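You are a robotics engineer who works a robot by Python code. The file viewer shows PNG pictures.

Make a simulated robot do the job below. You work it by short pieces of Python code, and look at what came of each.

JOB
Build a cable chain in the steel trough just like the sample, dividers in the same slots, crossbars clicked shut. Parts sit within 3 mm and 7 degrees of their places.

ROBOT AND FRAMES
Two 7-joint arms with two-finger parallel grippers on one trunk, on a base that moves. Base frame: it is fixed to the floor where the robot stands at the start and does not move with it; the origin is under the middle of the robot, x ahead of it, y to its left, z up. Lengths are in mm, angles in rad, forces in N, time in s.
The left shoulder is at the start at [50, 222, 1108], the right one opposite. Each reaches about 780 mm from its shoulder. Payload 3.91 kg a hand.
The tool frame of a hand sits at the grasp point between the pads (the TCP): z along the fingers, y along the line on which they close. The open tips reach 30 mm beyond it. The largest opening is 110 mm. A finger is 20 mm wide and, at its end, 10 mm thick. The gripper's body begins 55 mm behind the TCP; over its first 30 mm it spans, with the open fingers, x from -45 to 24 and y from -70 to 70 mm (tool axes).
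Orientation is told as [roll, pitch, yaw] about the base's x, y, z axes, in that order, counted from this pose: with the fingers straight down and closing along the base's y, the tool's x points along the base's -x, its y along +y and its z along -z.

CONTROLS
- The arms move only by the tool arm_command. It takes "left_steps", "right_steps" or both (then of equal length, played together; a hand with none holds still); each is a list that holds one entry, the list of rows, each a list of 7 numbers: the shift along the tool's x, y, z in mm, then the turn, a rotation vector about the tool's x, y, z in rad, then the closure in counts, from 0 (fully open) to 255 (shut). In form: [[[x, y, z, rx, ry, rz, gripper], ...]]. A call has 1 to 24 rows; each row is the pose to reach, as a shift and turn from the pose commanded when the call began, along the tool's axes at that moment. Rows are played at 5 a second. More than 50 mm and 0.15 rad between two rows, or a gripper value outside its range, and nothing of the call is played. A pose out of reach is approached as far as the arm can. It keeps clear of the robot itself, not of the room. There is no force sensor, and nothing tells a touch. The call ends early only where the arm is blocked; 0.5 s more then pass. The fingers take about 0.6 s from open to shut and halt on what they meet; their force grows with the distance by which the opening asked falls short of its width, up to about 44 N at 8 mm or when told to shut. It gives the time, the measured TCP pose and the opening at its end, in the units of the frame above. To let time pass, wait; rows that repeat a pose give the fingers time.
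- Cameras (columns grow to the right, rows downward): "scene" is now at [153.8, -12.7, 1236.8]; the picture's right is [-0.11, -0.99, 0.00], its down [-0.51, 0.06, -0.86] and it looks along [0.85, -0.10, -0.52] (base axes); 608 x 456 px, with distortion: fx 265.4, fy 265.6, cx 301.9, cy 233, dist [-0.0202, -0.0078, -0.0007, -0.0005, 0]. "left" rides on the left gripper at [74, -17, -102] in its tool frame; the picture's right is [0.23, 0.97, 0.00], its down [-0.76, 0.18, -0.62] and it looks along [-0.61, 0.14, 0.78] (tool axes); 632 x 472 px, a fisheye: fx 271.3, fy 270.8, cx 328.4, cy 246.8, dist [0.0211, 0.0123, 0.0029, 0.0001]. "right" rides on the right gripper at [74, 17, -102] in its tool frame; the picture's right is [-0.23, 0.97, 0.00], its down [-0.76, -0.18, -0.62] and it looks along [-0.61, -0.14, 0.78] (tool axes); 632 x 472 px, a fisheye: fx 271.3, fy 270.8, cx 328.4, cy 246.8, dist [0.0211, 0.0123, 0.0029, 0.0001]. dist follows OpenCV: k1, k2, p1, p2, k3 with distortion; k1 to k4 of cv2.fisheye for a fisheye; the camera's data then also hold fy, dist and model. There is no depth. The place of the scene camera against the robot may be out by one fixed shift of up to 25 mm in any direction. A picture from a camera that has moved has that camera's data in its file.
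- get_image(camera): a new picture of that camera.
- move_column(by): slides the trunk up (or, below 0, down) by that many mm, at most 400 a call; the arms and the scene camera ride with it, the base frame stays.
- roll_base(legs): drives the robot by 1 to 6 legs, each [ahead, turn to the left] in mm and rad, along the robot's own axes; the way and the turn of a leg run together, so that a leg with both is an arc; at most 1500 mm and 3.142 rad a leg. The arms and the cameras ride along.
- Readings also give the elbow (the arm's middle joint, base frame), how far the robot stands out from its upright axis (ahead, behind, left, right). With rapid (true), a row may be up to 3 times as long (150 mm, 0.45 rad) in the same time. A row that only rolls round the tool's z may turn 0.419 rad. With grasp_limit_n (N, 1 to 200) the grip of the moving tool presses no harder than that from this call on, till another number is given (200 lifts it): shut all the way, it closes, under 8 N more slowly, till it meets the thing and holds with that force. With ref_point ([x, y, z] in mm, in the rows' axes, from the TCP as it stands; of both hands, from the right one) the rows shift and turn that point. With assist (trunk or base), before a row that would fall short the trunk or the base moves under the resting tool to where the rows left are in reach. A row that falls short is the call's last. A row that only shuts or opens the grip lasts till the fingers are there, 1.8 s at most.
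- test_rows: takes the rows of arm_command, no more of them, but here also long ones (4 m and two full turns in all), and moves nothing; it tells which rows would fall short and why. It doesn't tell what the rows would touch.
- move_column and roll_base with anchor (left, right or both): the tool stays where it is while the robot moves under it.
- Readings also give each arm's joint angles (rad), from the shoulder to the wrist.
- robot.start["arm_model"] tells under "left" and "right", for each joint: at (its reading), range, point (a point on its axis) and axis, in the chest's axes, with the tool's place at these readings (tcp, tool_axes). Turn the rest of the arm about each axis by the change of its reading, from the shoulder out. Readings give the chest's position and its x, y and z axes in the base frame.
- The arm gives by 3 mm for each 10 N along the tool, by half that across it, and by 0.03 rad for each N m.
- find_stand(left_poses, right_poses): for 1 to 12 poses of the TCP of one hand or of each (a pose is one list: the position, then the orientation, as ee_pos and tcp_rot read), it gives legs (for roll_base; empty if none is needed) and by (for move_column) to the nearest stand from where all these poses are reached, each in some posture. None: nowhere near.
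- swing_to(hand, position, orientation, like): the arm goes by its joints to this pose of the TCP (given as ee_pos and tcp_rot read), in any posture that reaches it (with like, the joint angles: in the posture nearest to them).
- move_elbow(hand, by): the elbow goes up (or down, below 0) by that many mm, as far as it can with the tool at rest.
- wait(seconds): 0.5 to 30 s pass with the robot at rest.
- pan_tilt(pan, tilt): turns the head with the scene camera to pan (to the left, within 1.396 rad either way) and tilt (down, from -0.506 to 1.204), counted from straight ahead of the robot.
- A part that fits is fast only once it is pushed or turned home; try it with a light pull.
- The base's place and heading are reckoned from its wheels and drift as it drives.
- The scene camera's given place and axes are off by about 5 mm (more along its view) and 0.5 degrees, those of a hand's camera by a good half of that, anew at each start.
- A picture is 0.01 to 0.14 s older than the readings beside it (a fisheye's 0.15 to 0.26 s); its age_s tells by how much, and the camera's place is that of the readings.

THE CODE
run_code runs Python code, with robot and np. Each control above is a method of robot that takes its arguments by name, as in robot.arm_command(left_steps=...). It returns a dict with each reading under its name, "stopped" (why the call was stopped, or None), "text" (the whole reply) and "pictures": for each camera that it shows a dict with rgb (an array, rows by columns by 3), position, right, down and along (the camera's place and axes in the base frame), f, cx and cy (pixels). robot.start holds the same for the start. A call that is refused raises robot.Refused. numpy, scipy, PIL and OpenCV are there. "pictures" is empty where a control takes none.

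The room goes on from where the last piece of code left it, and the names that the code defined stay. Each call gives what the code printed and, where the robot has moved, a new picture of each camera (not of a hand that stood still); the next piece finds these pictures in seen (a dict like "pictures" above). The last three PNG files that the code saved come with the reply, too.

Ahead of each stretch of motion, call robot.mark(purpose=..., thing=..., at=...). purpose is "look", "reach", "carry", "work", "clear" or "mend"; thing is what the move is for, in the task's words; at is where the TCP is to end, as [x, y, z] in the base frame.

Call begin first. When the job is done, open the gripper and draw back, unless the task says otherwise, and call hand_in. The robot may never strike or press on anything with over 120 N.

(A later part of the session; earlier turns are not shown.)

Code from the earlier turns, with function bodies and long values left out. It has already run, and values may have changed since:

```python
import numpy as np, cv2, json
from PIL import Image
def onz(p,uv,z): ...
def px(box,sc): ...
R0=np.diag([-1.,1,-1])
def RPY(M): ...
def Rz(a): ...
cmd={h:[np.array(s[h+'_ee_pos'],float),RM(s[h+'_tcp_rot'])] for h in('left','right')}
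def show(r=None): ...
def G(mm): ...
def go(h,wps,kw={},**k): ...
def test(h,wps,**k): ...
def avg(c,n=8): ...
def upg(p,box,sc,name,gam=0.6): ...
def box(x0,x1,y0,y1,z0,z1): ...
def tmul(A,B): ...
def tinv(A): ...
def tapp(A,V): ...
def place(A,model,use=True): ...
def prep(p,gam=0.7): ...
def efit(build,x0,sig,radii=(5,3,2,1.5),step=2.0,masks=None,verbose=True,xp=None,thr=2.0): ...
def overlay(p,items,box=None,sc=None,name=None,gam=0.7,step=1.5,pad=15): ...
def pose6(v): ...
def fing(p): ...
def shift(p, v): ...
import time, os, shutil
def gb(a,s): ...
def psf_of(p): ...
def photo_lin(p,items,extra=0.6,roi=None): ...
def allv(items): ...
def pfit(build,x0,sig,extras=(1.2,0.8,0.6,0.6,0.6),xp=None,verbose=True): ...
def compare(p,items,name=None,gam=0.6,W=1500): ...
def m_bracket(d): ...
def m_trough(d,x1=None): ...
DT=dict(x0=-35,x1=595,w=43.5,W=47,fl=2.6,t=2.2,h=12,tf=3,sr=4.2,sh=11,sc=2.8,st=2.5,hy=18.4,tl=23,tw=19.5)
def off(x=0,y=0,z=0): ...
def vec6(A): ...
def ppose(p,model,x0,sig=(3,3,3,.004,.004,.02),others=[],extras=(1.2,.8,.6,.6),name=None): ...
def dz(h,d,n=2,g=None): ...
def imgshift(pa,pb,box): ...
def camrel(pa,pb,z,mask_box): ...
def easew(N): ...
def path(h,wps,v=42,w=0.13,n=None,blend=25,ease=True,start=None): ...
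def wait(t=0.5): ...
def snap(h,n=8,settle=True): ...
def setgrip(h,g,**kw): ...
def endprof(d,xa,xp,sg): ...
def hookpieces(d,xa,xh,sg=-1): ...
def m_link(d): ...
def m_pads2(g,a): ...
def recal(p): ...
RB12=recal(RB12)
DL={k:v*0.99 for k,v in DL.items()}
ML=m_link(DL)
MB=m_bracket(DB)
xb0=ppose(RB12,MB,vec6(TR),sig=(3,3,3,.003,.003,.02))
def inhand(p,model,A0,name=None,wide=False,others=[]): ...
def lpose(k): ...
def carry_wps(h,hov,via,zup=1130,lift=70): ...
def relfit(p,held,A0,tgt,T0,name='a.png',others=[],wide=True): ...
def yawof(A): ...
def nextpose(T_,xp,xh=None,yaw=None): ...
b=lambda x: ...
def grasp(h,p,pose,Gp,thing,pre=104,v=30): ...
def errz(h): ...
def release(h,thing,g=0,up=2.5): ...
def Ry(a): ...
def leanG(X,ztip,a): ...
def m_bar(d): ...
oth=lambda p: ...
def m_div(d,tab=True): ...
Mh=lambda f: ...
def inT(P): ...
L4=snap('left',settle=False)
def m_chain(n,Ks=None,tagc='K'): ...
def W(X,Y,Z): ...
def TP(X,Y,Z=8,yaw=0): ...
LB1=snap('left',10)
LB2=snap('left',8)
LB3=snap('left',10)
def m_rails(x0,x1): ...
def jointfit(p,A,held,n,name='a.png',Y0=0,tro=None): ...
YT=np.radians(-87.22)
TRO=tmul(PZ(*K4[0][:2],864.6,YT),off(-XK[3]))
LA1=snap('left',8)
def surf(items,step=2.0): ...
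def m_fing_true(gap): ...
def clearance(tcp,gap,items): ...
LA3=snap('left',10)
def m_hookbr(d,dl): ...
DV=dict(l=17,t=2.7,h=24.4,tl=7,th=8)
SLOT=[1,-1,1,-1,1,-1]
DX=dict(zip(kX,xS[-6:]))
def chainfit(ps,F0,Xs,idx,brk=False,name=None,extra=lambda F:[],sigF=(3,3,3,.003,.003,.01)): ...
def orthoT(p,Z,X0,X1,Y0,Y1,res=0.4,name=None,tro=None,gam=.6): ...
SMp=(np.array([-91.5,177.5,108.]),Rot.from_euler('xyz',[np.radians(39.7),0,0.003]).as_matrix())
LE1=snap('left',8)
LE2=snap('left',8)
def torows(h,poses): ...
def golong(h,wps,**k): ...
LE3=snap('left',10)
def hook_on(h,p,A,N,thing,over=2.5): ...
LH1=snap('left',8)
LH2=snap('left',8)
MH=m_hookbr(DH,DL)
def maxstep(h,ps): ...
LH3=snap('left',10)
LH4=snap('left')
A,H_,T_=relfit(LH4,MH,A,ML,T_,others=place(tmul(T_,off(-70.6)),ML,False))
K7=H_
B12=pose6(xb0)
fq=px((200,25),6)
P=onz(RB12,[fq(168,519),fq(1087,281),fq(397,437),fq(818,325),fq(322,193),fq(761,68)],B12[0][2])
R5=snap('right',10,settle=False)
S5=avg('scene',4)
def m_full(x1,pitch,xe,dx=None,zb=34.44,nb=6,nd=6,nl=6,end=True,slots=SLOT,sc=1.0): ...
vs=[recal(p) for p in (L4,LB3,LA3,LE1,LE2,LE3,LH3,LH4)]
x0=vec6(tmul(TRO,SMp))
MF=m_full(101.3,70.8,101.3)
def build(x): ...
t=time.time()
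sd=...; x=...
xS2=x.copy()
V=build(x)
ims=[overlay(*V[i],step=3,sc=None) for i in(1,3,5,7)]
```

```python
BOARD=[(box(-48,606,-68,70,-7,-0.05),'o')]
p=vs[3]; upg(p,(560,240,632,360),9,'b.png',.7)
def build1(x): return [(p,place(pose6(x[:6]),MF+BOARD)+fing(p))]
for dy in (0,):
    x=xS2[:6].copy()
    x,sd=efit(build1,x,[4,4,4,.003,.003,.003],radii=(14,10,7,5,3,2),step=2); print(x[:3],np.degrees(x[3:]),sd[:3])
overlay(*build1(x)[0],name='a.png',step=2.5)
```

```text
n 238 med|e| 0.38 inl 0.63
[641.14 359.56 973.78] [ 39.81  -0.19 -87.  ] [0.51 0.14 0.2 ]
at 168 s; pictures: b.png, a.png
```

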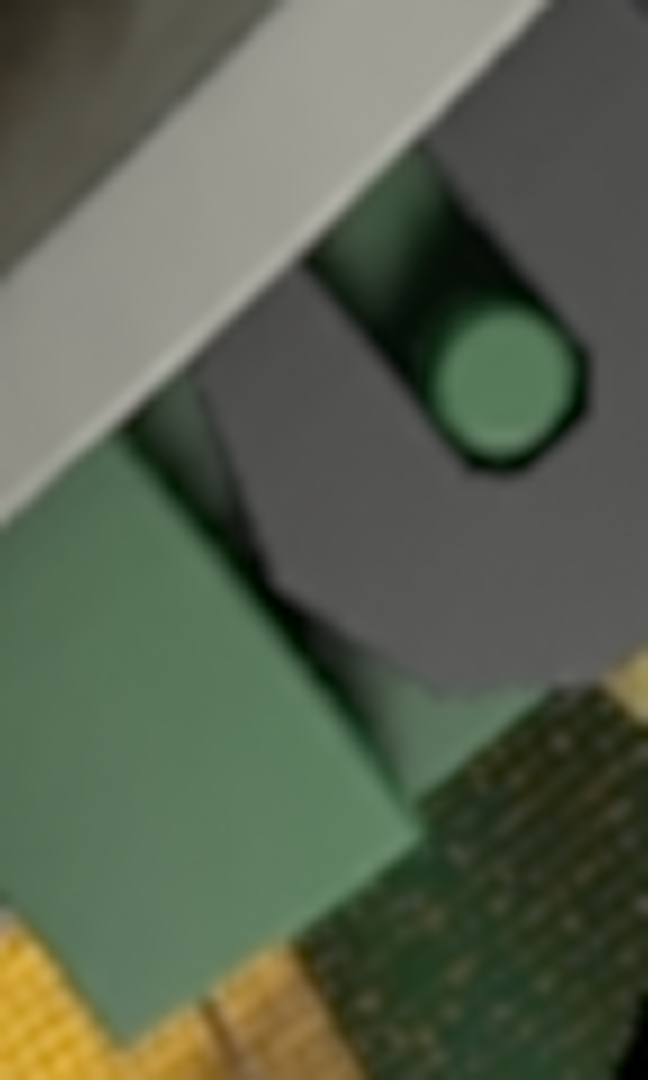

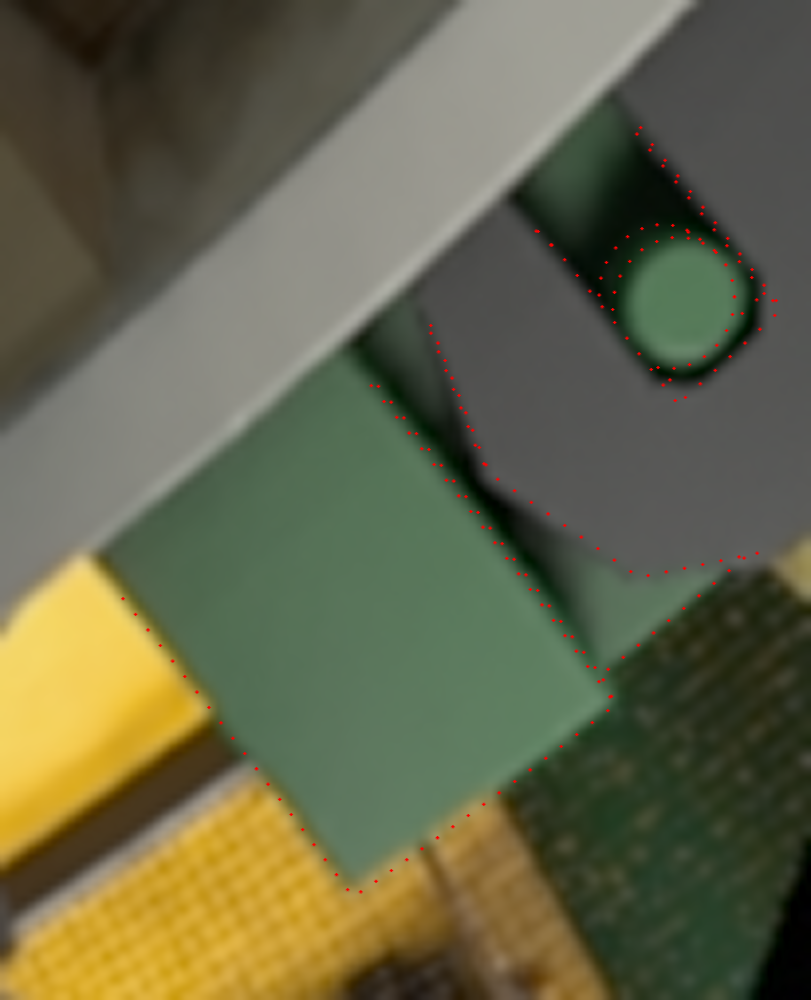

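```python
import inspect
print(show() if 'show' in globals() else None)
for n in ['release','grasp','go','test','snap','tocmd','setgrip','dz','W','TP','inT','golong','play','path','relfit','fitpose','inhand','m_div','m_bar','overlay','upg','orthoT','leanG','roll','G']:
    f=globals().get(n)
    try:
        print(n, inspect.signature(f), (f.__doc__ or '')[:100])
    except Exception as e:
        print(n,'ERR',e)
print(DL);print(DV);print(DX);print(DT)
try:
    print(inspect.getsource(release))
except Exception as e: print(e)
```

```text
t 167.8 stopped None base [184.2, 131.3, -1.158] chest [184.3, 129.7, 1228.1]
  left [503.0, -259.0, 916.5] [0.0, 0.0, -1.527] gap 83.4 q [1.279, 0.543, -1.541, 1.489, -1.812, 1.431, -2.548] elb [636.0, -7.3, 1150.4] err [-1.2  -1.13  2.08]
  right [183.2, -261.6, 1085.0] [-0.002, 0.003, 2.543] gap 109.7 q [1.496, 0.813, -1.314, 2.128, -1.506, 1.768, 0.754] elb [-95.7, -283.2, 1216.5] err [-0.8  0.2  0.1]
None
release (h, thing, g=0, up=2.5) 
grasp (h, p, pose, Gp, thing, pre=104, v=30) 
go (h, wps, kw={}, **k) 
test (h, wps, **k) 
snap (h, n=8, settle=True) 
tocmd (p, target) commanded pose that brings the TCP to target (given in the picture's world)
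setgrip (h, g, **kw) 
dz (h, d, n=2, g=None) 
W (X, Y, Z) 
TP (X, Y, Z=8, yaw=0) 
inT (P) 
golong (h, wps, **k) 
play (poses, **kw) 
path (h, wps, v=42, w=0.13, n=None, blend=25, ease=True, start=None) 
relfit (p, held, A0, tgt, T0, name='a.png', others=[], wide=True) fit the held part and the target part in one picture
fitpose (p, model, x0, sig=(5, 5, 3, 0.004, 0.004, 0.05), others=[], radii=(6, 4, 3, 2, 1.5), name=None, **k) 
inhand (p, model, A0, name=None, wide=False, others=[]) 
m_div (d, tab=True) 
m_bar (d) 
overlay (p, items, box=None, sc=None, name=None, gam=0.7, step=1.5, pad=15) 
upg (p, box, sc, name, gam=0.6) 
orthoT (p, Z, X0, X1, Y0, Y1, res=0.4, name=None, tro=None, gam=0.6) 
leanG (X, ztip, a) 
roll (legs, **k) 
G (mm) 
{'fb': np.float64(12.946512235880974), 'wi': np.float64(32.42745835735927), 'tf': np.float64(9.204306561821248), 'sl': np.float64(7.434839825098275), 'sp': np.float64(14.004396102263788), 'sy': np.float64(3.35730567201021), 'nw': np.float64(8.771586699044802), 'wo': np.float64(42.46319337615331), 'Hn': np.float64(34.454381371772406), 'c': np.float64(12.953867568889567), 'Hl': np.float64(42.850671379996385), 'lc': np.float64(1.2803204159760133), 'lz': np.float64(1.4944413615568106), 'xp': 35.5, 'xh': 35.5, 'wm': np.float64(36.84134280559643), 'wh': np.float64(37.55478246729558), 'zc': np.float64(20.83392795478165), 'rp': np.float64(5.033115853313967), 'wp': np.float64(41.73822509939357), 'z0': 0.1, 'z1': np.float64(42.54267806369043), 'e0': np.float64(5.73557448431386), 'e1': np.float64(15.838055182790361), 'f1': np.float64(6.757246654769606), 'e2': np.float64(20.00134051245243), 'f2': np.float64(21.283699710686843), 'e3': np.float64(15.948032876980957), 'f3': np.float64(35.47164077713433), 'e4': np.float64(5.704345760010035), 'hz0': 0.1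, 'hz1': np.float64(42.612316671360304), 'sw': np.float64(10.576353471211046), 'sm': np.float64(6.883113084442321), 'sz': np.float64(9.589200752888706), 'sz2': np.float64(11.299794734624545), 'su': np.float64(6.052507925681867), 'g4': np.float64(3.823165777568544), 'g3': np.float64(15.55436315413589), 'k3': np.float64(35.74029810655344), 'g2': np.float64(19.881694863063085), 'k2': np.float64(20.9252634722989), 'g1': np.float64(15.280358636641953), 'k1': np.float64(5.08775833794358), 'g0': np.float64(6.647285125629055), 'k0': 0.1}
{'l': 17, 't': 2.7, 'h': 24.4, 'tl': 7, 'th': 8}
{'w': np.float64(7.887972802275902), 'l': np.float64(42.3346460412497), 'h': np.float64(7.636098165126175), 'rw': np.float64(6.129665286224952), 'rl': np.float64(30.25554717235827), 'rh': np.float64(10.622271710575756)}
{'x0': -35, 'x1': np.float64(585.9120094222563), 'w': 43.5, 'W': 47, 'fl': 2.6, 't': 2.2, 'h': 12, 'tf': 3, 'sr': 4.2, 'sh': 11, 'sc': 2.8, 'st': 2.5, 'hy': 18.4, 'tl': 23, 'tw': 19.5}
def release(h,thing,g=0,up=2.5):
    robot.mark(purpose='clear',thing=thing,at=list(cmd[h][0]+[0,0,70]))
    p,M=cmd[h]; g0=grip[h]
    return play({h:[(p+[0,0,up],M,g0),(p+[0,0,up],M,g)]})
at 168 s; pictures: none, as the robot has not moved
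```

```python
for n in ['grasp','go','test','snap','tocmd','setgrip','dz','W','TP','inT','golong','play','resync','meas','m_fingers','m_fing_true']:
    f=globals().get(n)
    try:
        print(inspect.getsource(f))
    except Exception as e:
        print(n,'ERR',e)
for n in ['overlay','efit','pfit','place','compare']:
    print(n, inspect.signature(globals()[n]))
P=snap('left',settle=False)
upg(P,(0,0,632,472),2,'a.png')
Sx=avg('scene'); upg(Sx,(0,0,608,456),2,'b.png',gam=.8)
Rx=snap('right',settle=False); upg(Rx,(0,0,632,472),2,'c.png')
```

```text
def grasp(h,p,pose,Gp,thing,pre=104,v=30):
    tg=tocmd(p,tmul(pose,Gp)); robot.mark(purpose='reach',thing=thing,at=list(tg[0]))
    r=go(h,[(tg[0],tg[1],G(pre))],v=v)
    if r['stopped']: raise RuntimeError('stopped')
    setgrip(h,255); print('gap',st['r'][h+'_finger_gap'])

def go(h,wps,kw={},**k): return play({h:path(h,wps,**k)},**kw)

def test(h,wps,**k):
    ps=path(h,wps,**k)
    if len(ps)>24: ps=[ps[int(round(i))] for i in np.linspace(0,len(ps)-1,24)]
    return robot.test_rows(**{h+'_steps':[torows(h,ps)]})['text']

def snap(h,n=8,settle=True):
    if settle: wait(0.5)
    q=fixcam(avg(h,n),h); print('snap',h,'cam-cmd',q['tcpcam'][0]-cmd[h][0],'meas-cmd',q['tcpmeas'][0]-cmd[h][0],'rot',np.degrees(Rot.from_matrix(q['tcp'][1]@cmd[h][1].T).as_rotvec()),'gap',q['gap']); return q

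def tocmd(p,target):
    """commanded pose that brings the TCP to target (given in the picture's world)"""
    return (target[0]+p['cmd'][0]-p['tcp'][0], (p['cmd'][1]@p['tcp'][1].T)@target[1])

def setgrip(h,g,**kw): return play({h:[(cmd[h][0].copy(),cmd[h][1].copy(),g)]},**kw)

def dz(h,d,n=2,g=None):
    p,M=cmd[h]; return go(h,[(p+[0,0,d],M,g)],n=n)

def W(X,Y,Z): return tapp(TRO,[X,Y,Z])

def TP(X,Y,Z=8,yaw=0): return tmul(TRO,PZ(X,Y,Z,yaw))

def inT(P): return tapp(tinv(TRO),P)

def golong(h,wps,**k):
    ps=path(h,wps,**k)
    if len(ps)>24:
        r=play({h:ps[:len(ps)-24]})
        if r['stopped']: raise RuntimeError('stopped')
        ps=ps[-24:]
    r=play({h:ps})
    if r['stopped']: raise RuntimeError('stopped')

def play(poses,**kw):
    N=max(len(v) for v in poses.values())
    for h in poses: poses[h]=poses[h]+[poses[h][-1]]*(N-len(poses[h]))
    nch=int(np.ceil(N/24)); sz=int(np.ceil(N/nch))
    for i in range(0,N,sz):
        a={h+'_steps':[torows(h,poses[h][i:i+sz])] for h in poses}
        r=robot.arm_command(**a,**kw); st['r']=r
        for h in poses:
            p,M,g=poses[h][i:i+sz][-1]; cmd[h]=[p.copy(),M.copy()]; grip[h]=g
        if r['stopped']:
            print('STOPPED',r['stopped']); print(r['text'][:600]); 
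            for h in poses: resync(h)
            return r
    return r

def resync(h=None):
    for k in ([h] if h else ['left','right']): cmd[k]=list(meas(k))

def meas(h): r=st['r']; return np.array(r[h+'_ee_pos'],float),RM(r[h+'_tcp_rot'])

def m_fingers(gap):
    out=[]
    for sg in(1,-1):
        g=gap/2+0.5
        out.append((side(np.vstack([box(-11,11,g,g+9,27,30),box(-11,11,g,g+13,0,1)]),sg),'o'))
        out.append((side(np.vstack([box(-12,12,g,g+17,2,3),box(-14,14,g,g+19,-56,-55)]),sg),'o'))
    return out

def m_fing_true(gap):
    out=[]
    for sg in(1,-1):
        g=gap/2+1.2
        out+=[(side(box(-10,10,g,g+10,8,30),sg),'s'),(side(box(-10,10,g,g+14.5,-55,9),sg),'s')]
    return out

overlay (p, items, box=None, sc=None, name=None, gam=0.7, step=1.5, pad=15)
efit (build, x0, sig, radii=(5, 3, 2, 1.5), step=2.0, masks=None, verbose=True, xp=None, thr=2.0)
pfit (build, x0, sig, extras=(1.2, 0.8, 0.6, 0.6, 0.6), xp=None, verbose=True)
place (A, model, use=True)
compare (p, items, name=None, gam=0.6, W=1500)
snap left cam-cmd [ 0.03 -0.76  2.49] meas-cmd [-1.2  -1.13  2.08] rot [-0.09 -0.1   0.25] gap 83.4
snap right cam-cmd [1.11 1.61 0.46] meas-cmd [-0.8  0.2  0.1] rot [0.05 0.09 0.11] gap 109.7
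at 168 s; pictures: a.png, b.png, c.png
```

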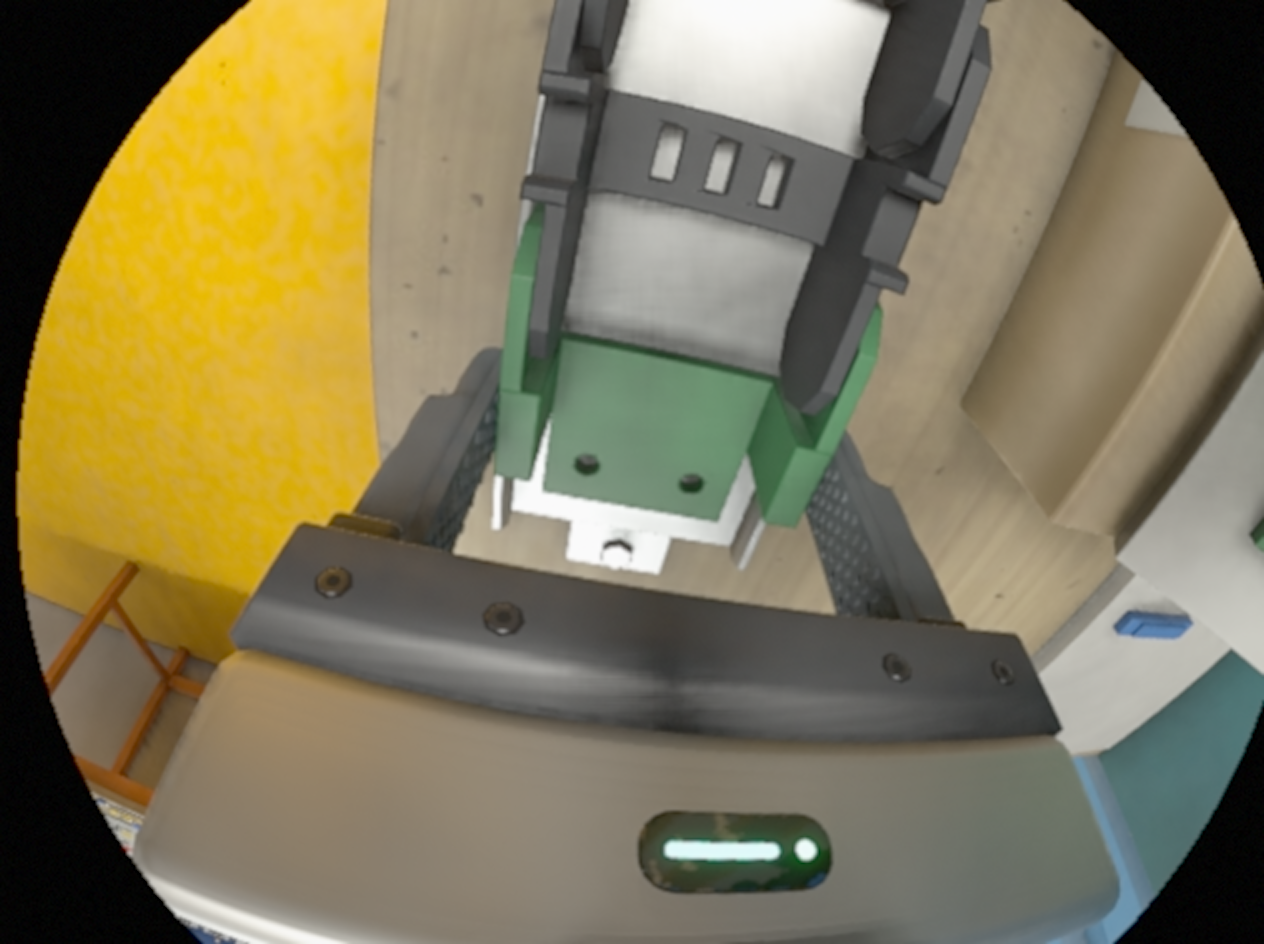

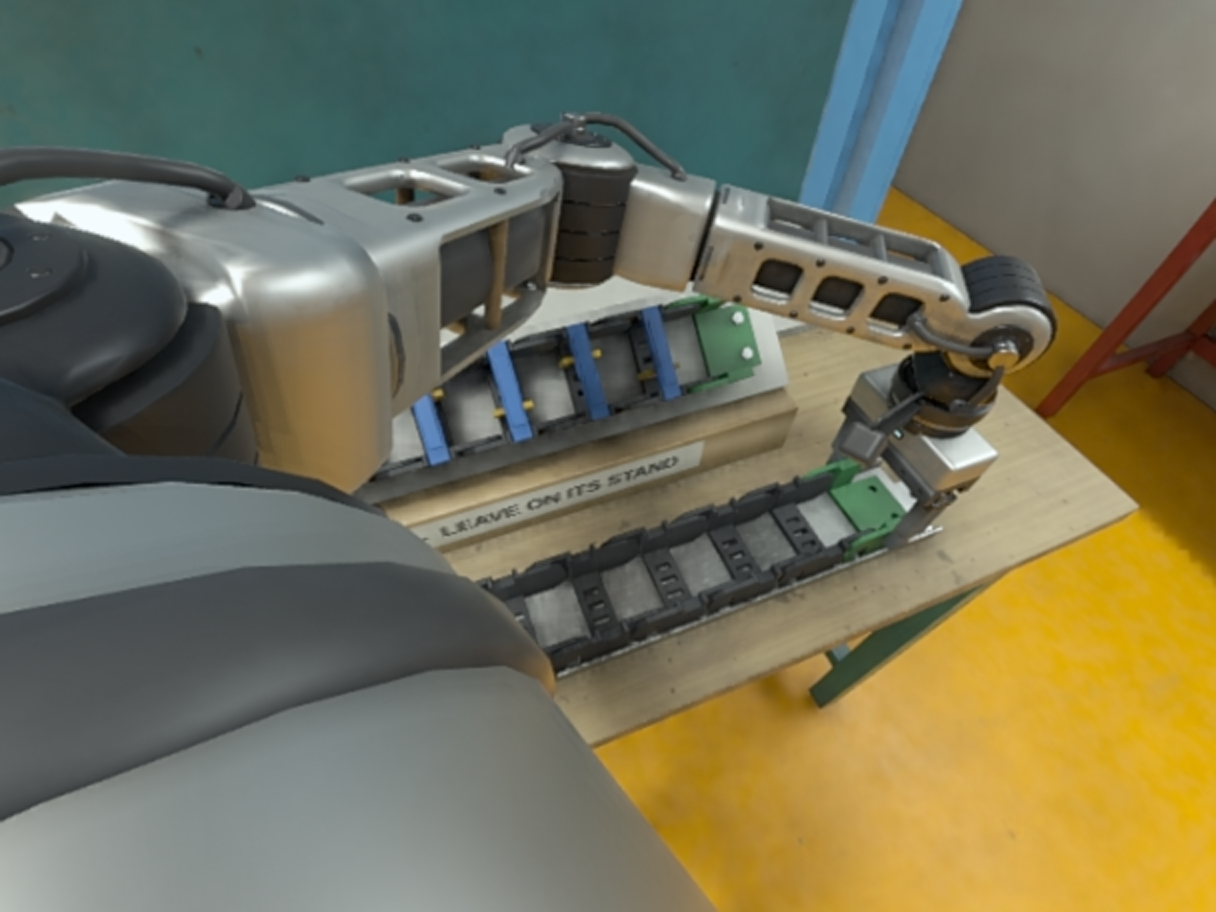

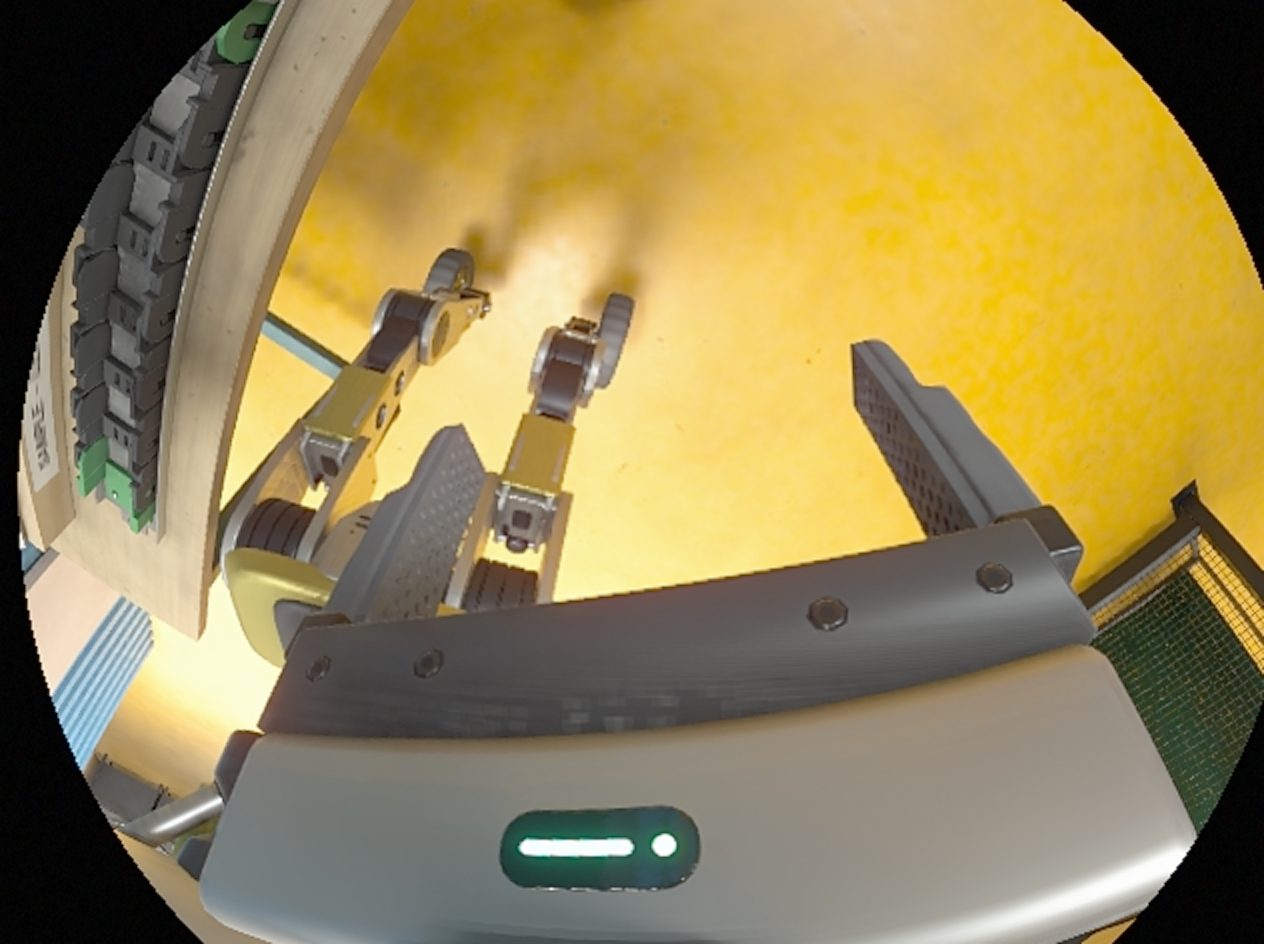

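```python
names=[k for k,v in globals().items() if isinstance(v,dict) and 'rgb' in v and 'tcp' in v]
print(names)
ims=[]
for nm in ['LB1','LB2','LA1','LE1','LH1','LH2']:
    p=globals()[nm]; print(nm,inT(p['tcp'][0]).round(0),RPY(p['tcp'][1]).round(2),inT(p['position']).round(0))
    im=upg(p,(0,0,632,472),1,None); cv2.putText(im,nm,(10,30),0,1,(255,255,255),2); ims.append(im)
Image.fromarray(np.vstack([np.hstack(ims[:3]),np.hstack(ims[3:])])).save('a.png')
print(robot.start['arm_model']['left'])
```

```text
['p', 'P', 'RB1', 'RB2', 'RB3', 'RB4', 'RB5', 'RB6', 'RB7', 'RB8', 'RB8b', 'RB9', 'RB10', 'RB11', 'RB12', 'RD1', 'RD2', 'RD3', 'RD4', 'RD5', 'RD6', 'RD7', 'RD8', 'RD9', 'RC1', 'RC2', 'RC3', 'RC4', 'RF1', 'RF2', 'RF3', 'RF4', 'RZ', 'L4', 'R4', 'LB1', 'LB2', 'LB3', 'LB4', 'LA1', 'LA2', 'LA3', 'LA4', 'LE1', 'LE2', 'LE3', 'LE4', 'LH1', 'LH2', 'LH3', 'LH4', 'R5', 'Rx']
LB1 [ 61. 462. 113.] [0.   0.   1.62] [135. 482. 216.]
LB2 [ 66. 459.  60.] [ 0.   -0.    1.62] [140. 478. 162.]
LA1 [-67. 458. 109.] [-0.    0.    1.62] [  7. 478. 211.]
LE1 [-100.  332.  114.] [0.   0.01 1.89] [-34. 370. 217.]
LH1 [200. 458. 113.] [ 0.   -0.    1.53] [276. 471. 215.]
LH2 [206. 469.  61.] [ 0.   -0.    1.54] [282. 482. 163.]
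{'at': [2.03505, 0.55065, -1.8038, 1.25576, -1.20306, 1.70972, -2.4555], 'range': [[-1.15192, 2.96706], [-0.40143, 2.56563], [-2.56563, 2.56563], [0.03491, 2.51327], [-2.86234, 2.86234], [-2.00713, 2.00713], [-3.00197, 3.00197]], 'point': [[50.0, 157.8, 0.0], [50.0, 222.2, 0.0], [118.0, 269.0, 34.1], [287.9, 361.4, 114.0], [369.7, 318.7, 133.9], [519.9, 196.1, 161.0], [519.9, 196.1, 106.0]], 'axis': [[0.0, -1.0, 0.0], [-0.4478, 0.0, 0.8941], [-0.762, -0.5232, -0.3816], [0.3276, 0.1968, -0.9241], [-0.7672, 0.6262, -0.1386], [0.6323, 0.7747, 0.0002], [-0.0003, 0.0, 1.0]], 'slides': [False, False, False, False, False, False, False], 'tcp': [520.0, 196.1, -29.0], 'tool_axes': [[-1.0, -0.0016, -0.0003], [-0.0016, 1.0, 0.0], [0.0003, 0.0, -1.0]]}
at 168 s; pictures: a.png
```

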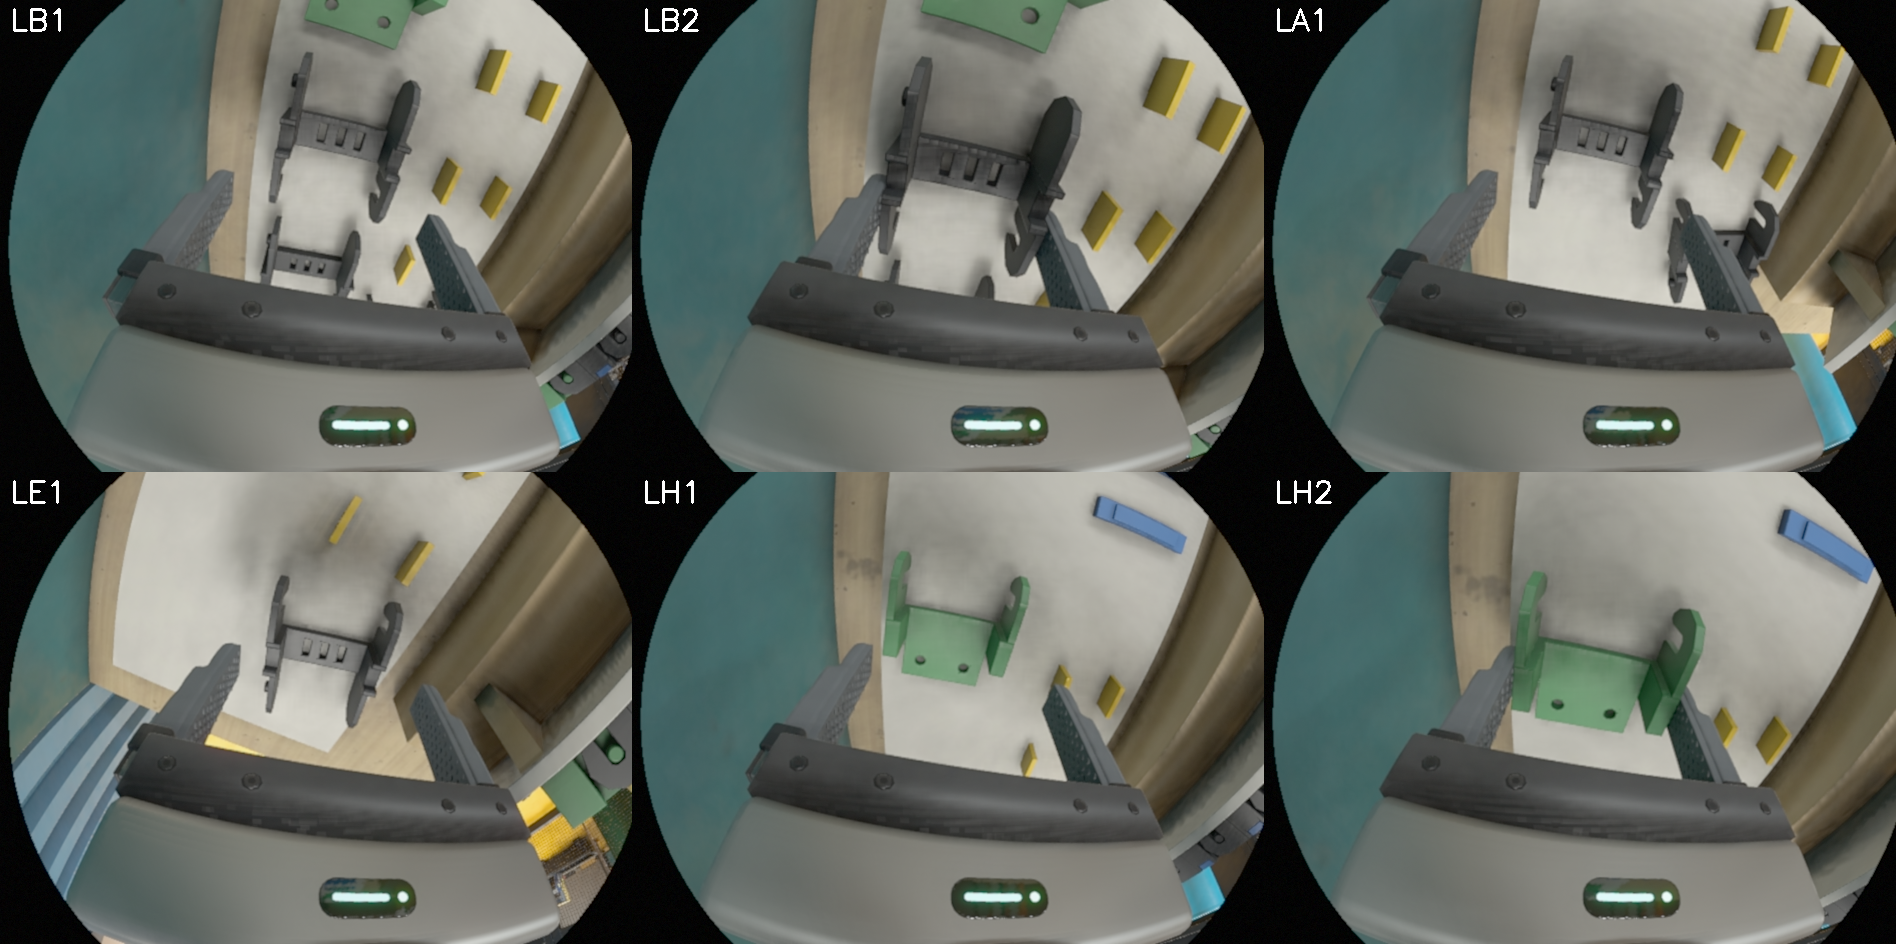

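```python
DP0=[(170.5,368),(170.5,313),(74.5,368),(74.5,313),(-22,368),(-22,313)]
def bdiv(x,views):
    d=dict(DV); d['l'],d['t'],d['h']=x[0:3]; out=[]
    for j,(p,ids) in enumerate(views):
        it=[]
        for i in ids:
            v=x[4+3*i:7+3*i]; it+=place(TP(v[0],v[1],x[3],v[2]),m_div(d,False),'D%d'%i)
        dv=x[22+3*j:25+3*j]
        out.append((shift(p,np.r_[dv,0,0,0]),it+fing(p)))
    return out
vw=[(LB1,[0,1,2,3]),(LB2,[0,1,2,3]),(LA1,[2,3,4,5]),(LE1,[4,5]),(LH1,[1]),(LH2,[1])]
x0=np.r_[17,2.7,24.4,8,np.array([[a,b,0] for a,b in DP0]).ravel(),np.zeros(3*len(vw))]
sig=np.r_[1,.5,1,1,[3,3,.05]*6,[.7,.7,.5]*len(vw)]
x,sd=efit(lambda x:bdiv(x,vw),x0,sig,radii=(5,3,2,1.5))
x,sd=pfit(lambda x:bdiv(x,vw),x,sig,xp=x0)
print(x[:4],sd[:4]); print(x[4:22].reshape(6,3)); print(x[22:].reshape(-1,3))
xDV=x.copy()
b=bdiv(x,vw)
overlay(*b[1],name='a.png'); overlay(*b[2],name='b.png'); upg(LB2,(440,40,630,280),6,'c.png')
```

```text
n 1890 med|e| 0.09 inl 0.99
pfit n 10967 rms/sig 0.51 cost 0.394 last step/sd 1.6
[17.04  0.18 24.33  9.37] [0.04 0.03 0.07 0.41]
[[169.38 369.16   0.  ]
 [169.67 313.85  -0.  ]
 [ 74.31 368.81   0.  ]
 [ 74.44 313.36   0.  ]
 [-20.37 368.5    0.  ]
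 [-20.2  312.97   0.  ]]
[[-0.83  0.66  0.75]
 [ 0.32  0.09 -0.07]
 [ 1.01 -0.61 -0.05]
 [ 0.27  0.8  -0.65]
 [-0.77 -0.27  0.13]
 [-0.2  -0.61 -0.45]]
at 168 s; pictures: a.png, b.png, c.png
```

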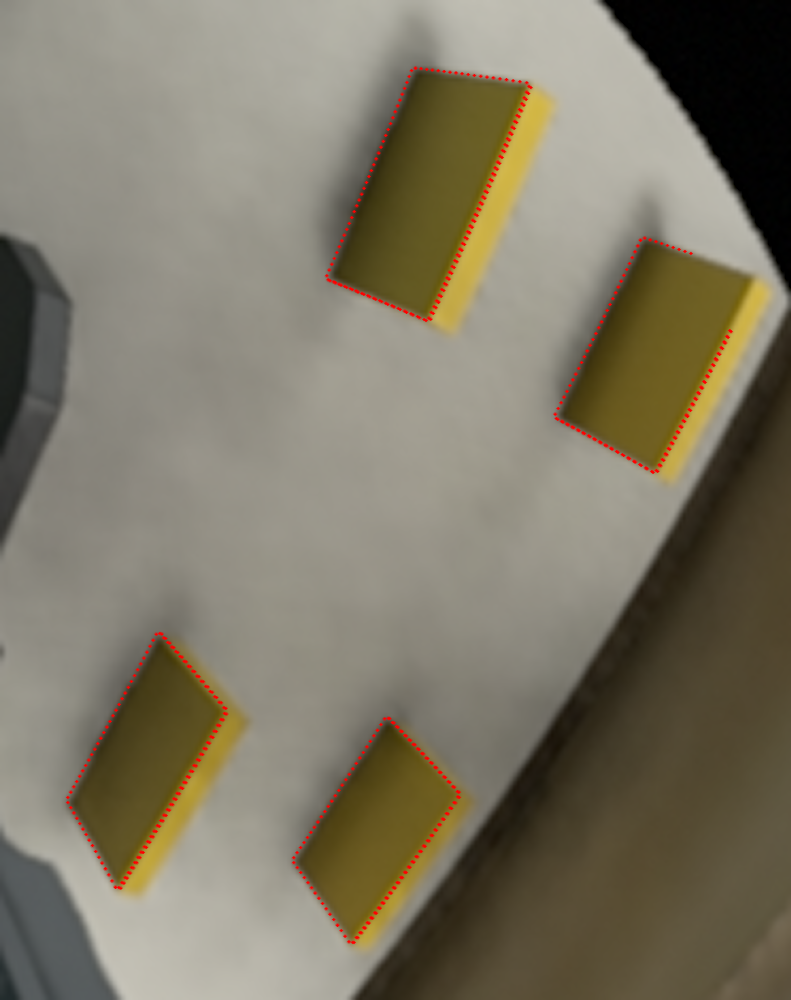

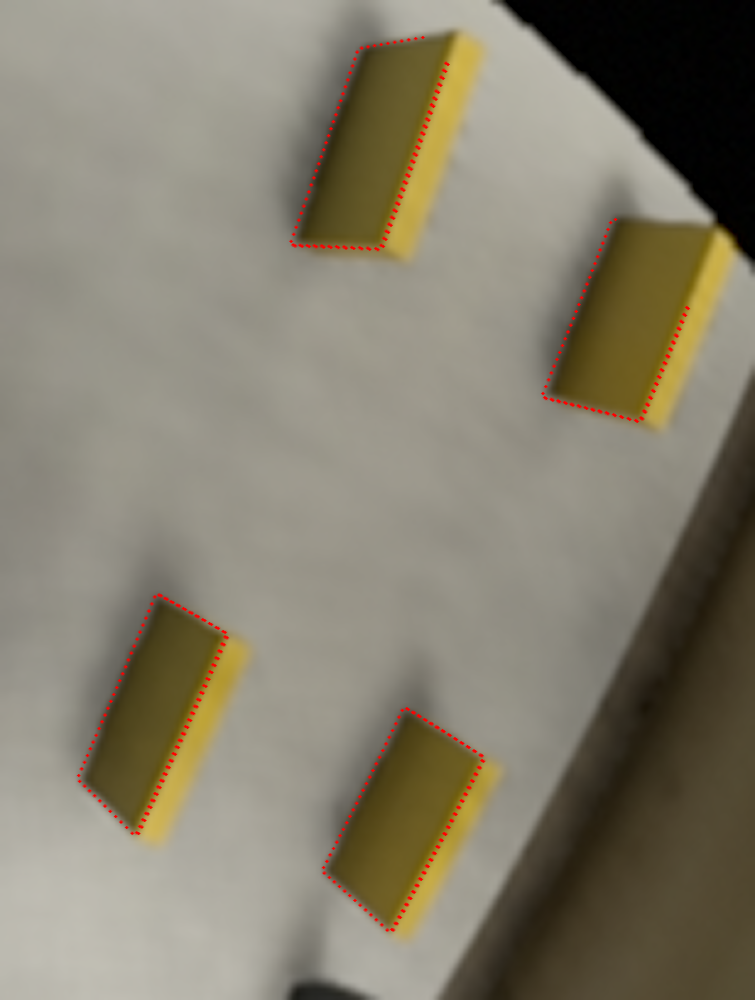

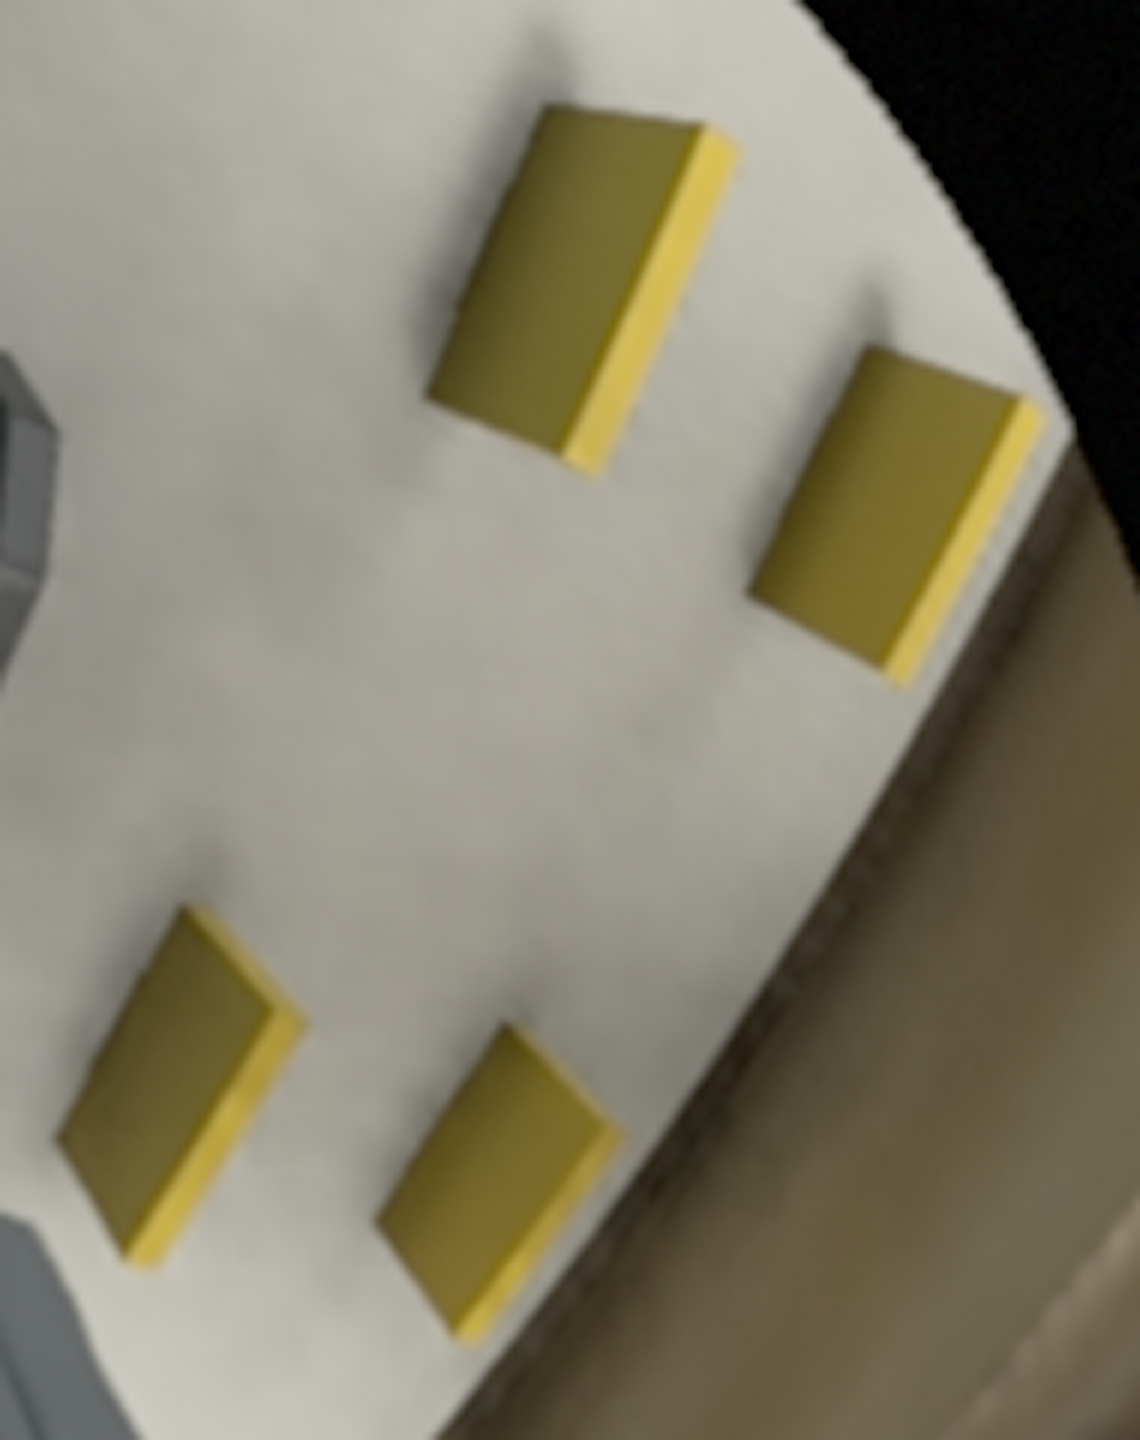

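```python
def chan(p,w=(0,0,1),b=0):
    q={k:v for k,v in p.items() if not k.startswith('_')}
    g=np.clip(p['f32']@np.array(w,float)+b,0,255); q['f32']=np.repeat(g[...,None],3,2); q['rgb']=q['f32'].astype(np.uint8); return q
vwb=[(chan(p),i) for p,i in vw]
for q,_ in vwb: prep(q)
x0[4:22]=xDV[4:22]; x0[5:22:3]-=2.7; x0[3]=9
s1=sig.copy(); s1[:3]=0
x,sd=efit(lambda x:bdiv(x,vwb),x0,s1,radii=(4,3,2,1.5))
x,sd=pfit(lambda x:bdiv(x,vw),x,sig,xp=x0)
print(x[:4],sd[:4]); print(x[4:22].reshape(6,3)); print(x[22:].reshape(-1,3))
xDV=x.copy()
b=bdiv(x,vw)
overlay(*b[1],name='a.png'); overlay(*b[3],name='b.png')
```

```text
n 1526 med|e| 0.25 inl 0.72
pfit n 14676 rms/sig 0.44 cost 0.288 last step/sd 0.2
[16.94  2.5  24.36  9.69] [0.04 0.01 0.06 0.41]
[[169.37 366.85   0.  ]
 [169.64 311.76  -0.  ]
 [ 74.44 366.53   0.  ]
 [ 74.67 311.34  -0.  ]
 [-20.27 366.27   0.  ]
 [-20.05 311.12   0.  ]]
[[-1.08  0.61  0.4 ]
 [-0.01  0.04 -0.27]
 [ 0.67 -0.67 -0.57]
 [ 1.15  0.91  0.28]
 [-0.72 -0.32  0.13]
 [-0.2  -0.55 -0.13]]
at 168 s; pictures: a.png, b.png
```

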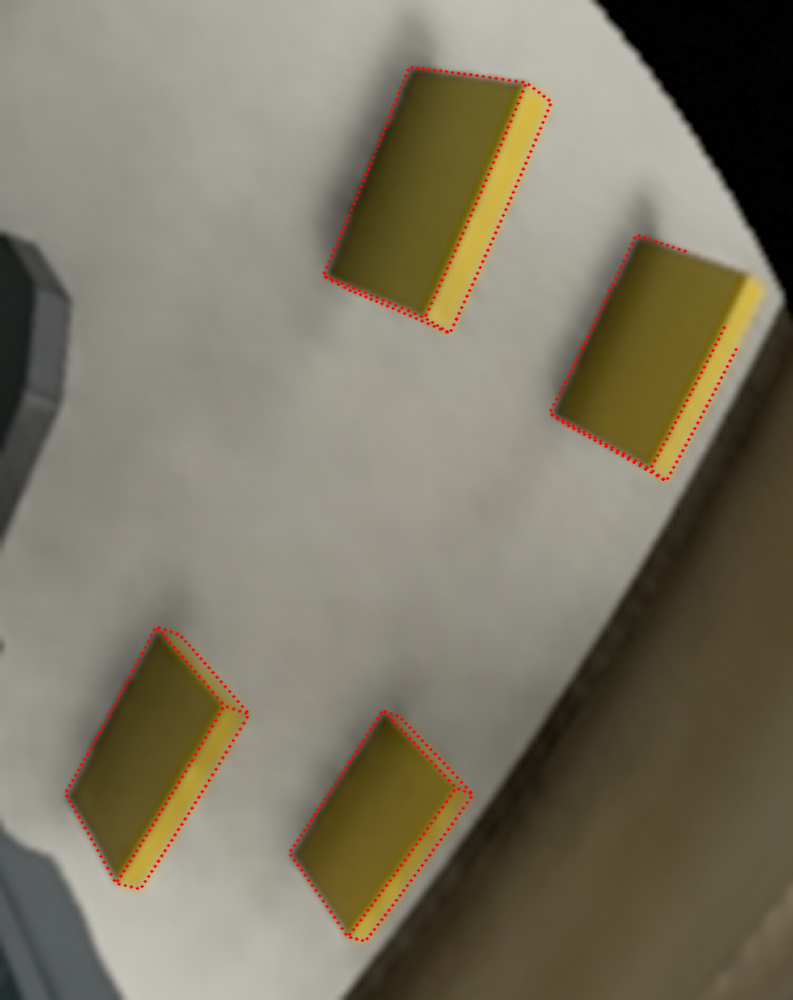

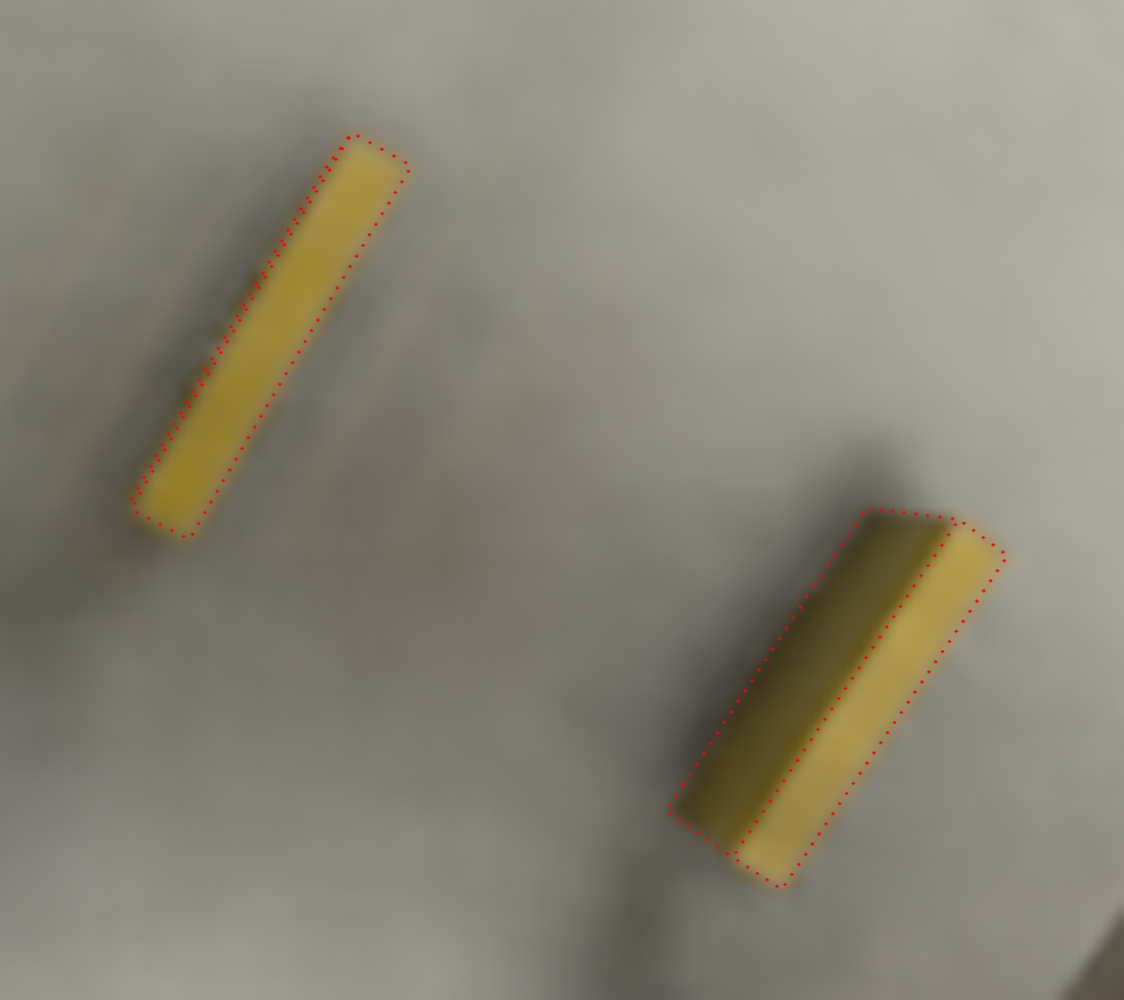

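```python
DV.update(l=16.95,t=2.5,h=24.36,tl=6.6,th=8)
DPS=[TP(v[0],v[1],9.2,0) for v in xDV[4:22].reshape(6,3)]
YF=YT+1.5*np.pi; YN=YT+.5*np.pi
GV=(np.array([0,0,36.]),Rz(1.5*np.pi)@R0)
def yw(a): return [0,0,a]
p0=inT(cmd['left'][0]); print(p0,YT,RPY(cmd['left'][1]))
y0=RPY(cmd['left'][1])[2]
hv=tmul(DPS[0],GV)[0]+[0,0,50]
wp=[(W(p0[0],p0[1],115),None,None),(W(500,20,235),yw(y0+1.2),G(80)),(W(400,150,250),yw(y0+2.3),G(62)),(W(240,310,245),yw(y0+3.8),G(62)),(hv+[0,0,40],yw(YF),G(62)),(hv,yw(YF),G(62))]
ps=path('left',wp,w=.26,v=46); print(len(ps),maxstep('left',ps))
print(test('left',wp,w=.26,v=46))
for q in ps: print(inT(q[0]).round(0),RPY(q[1]).round(2)[2])
```

```text
[520.57   3.05  49.82] -1.522276173589454 [-0.    0.   -1.53]
23 (np.float64(40.69082377603165), 0.2575790618819068)
every row is in reach
[521.   3.  77.] -1.53
[519.   4. 118.] -1.49
[515.   7. 145.] -1.23
[511.  11. 171.] -0.97
[507.  15. 197.] -0.72
[502.  18. 222.] -0.46
[488.  36. 237.] -0.2
[465.  66. 240.] 0.06
[441.  96. 244.] 0.31
[418. 127. 247.] 0.57
[393. 156. 250.] 0.83
[366. 184. 249.] 1.09
[338. 212. 248.] 1.35
[311. 239. 247.] 1.6
[283. 267. 246.] 1.86
[256. 294. 246.] 2.12
[232. 316. 232.] 2.38
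[212. 333. 202.] 2.63
[192. 348. 171.] 2.89
[174. 363. 139.] -3.13
[169. 367. 111.] -3.09
[169. 367.  97.] -3.09
[169. 367.  95.] -3.09
at 168 s; pictures: scene
```

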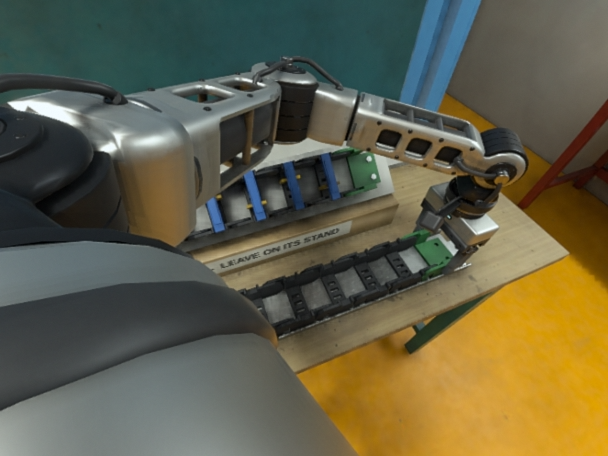

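```python
r=release('left','end bracket with hooks',g=G(106),up=2.5); show()
LH5=snap('left',settle=False); upg(LH5,(150,0,520,320),3,'b.png')
robot.mark(purpose='reach',thing='divider',at=list(hv))
r=go('left',wp,kw=dict(rapid=True),w=.26,v=46); show()
V1=snap('left'); upg(V1,(0,0,632,472),2,'a.png')
```

```text
t 168.4 stopped None base [184.2, 131.3, -1.158] chest [184.4, 129.4, 1228.0]
  left [503.4, -257.4, 918.4] [0.002, -0.002, -1.527] gap 106.2 q [1.281, 0.545, -1.541, 1.496, -1.81, 1.433, -2.546] elb [633.1, -4.6, 1151.3] err [-0.8   0.47  1.48]
  right [183.3, -261.9, 1084.9] [-0.002, 0.003, 2.541] gap 109.7 q [1.496, 0.813, -1.314, 2.128, -1.506, 1.768, 0.754] elb [-95.7, -283.2, 1216.5] err [-0.7 -0.1  0. ]
snap left cam-cmd [-1.04 -1.47  0.45] meas-cmd [-0.8   0.47  1.48] rot [-0.18 -0.14  0.24] gap 106.2
t 173.3 stopped None base [184.2, 131.3, -1.158] chest [185.5, 129.7, 1227.9]
  left [848.3, 110.5, 959.3] [0.002, 0.002, -3.086] gap 62.2 q [1.276, 1.745, -1.593, 1.525, -1.503, 1.258, 0.983] elb [667.9, 318.7, 1239.3] err [-2.23 -0.07 -0.5 ]
  right [183.4, -261.9, 1084.8] [-0.002, 0.001, 2.543] gap 109.7 q [1.496, 0.813, -1.314, 2.129, -1.506, 1.768, 0.754] elb [-95.7, -283.2, 1216.5] err [-0.6 -0.1 -0.1]
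snap left cam-cmd [-2.5   0.42 -0.1 ] meas-cmd [-2.53 -0.17 -0.2 ] rot [-0.14 -0.04  0.24] gap 62.2
at 174 s; pictures: scene, left, b.png, a.png
```

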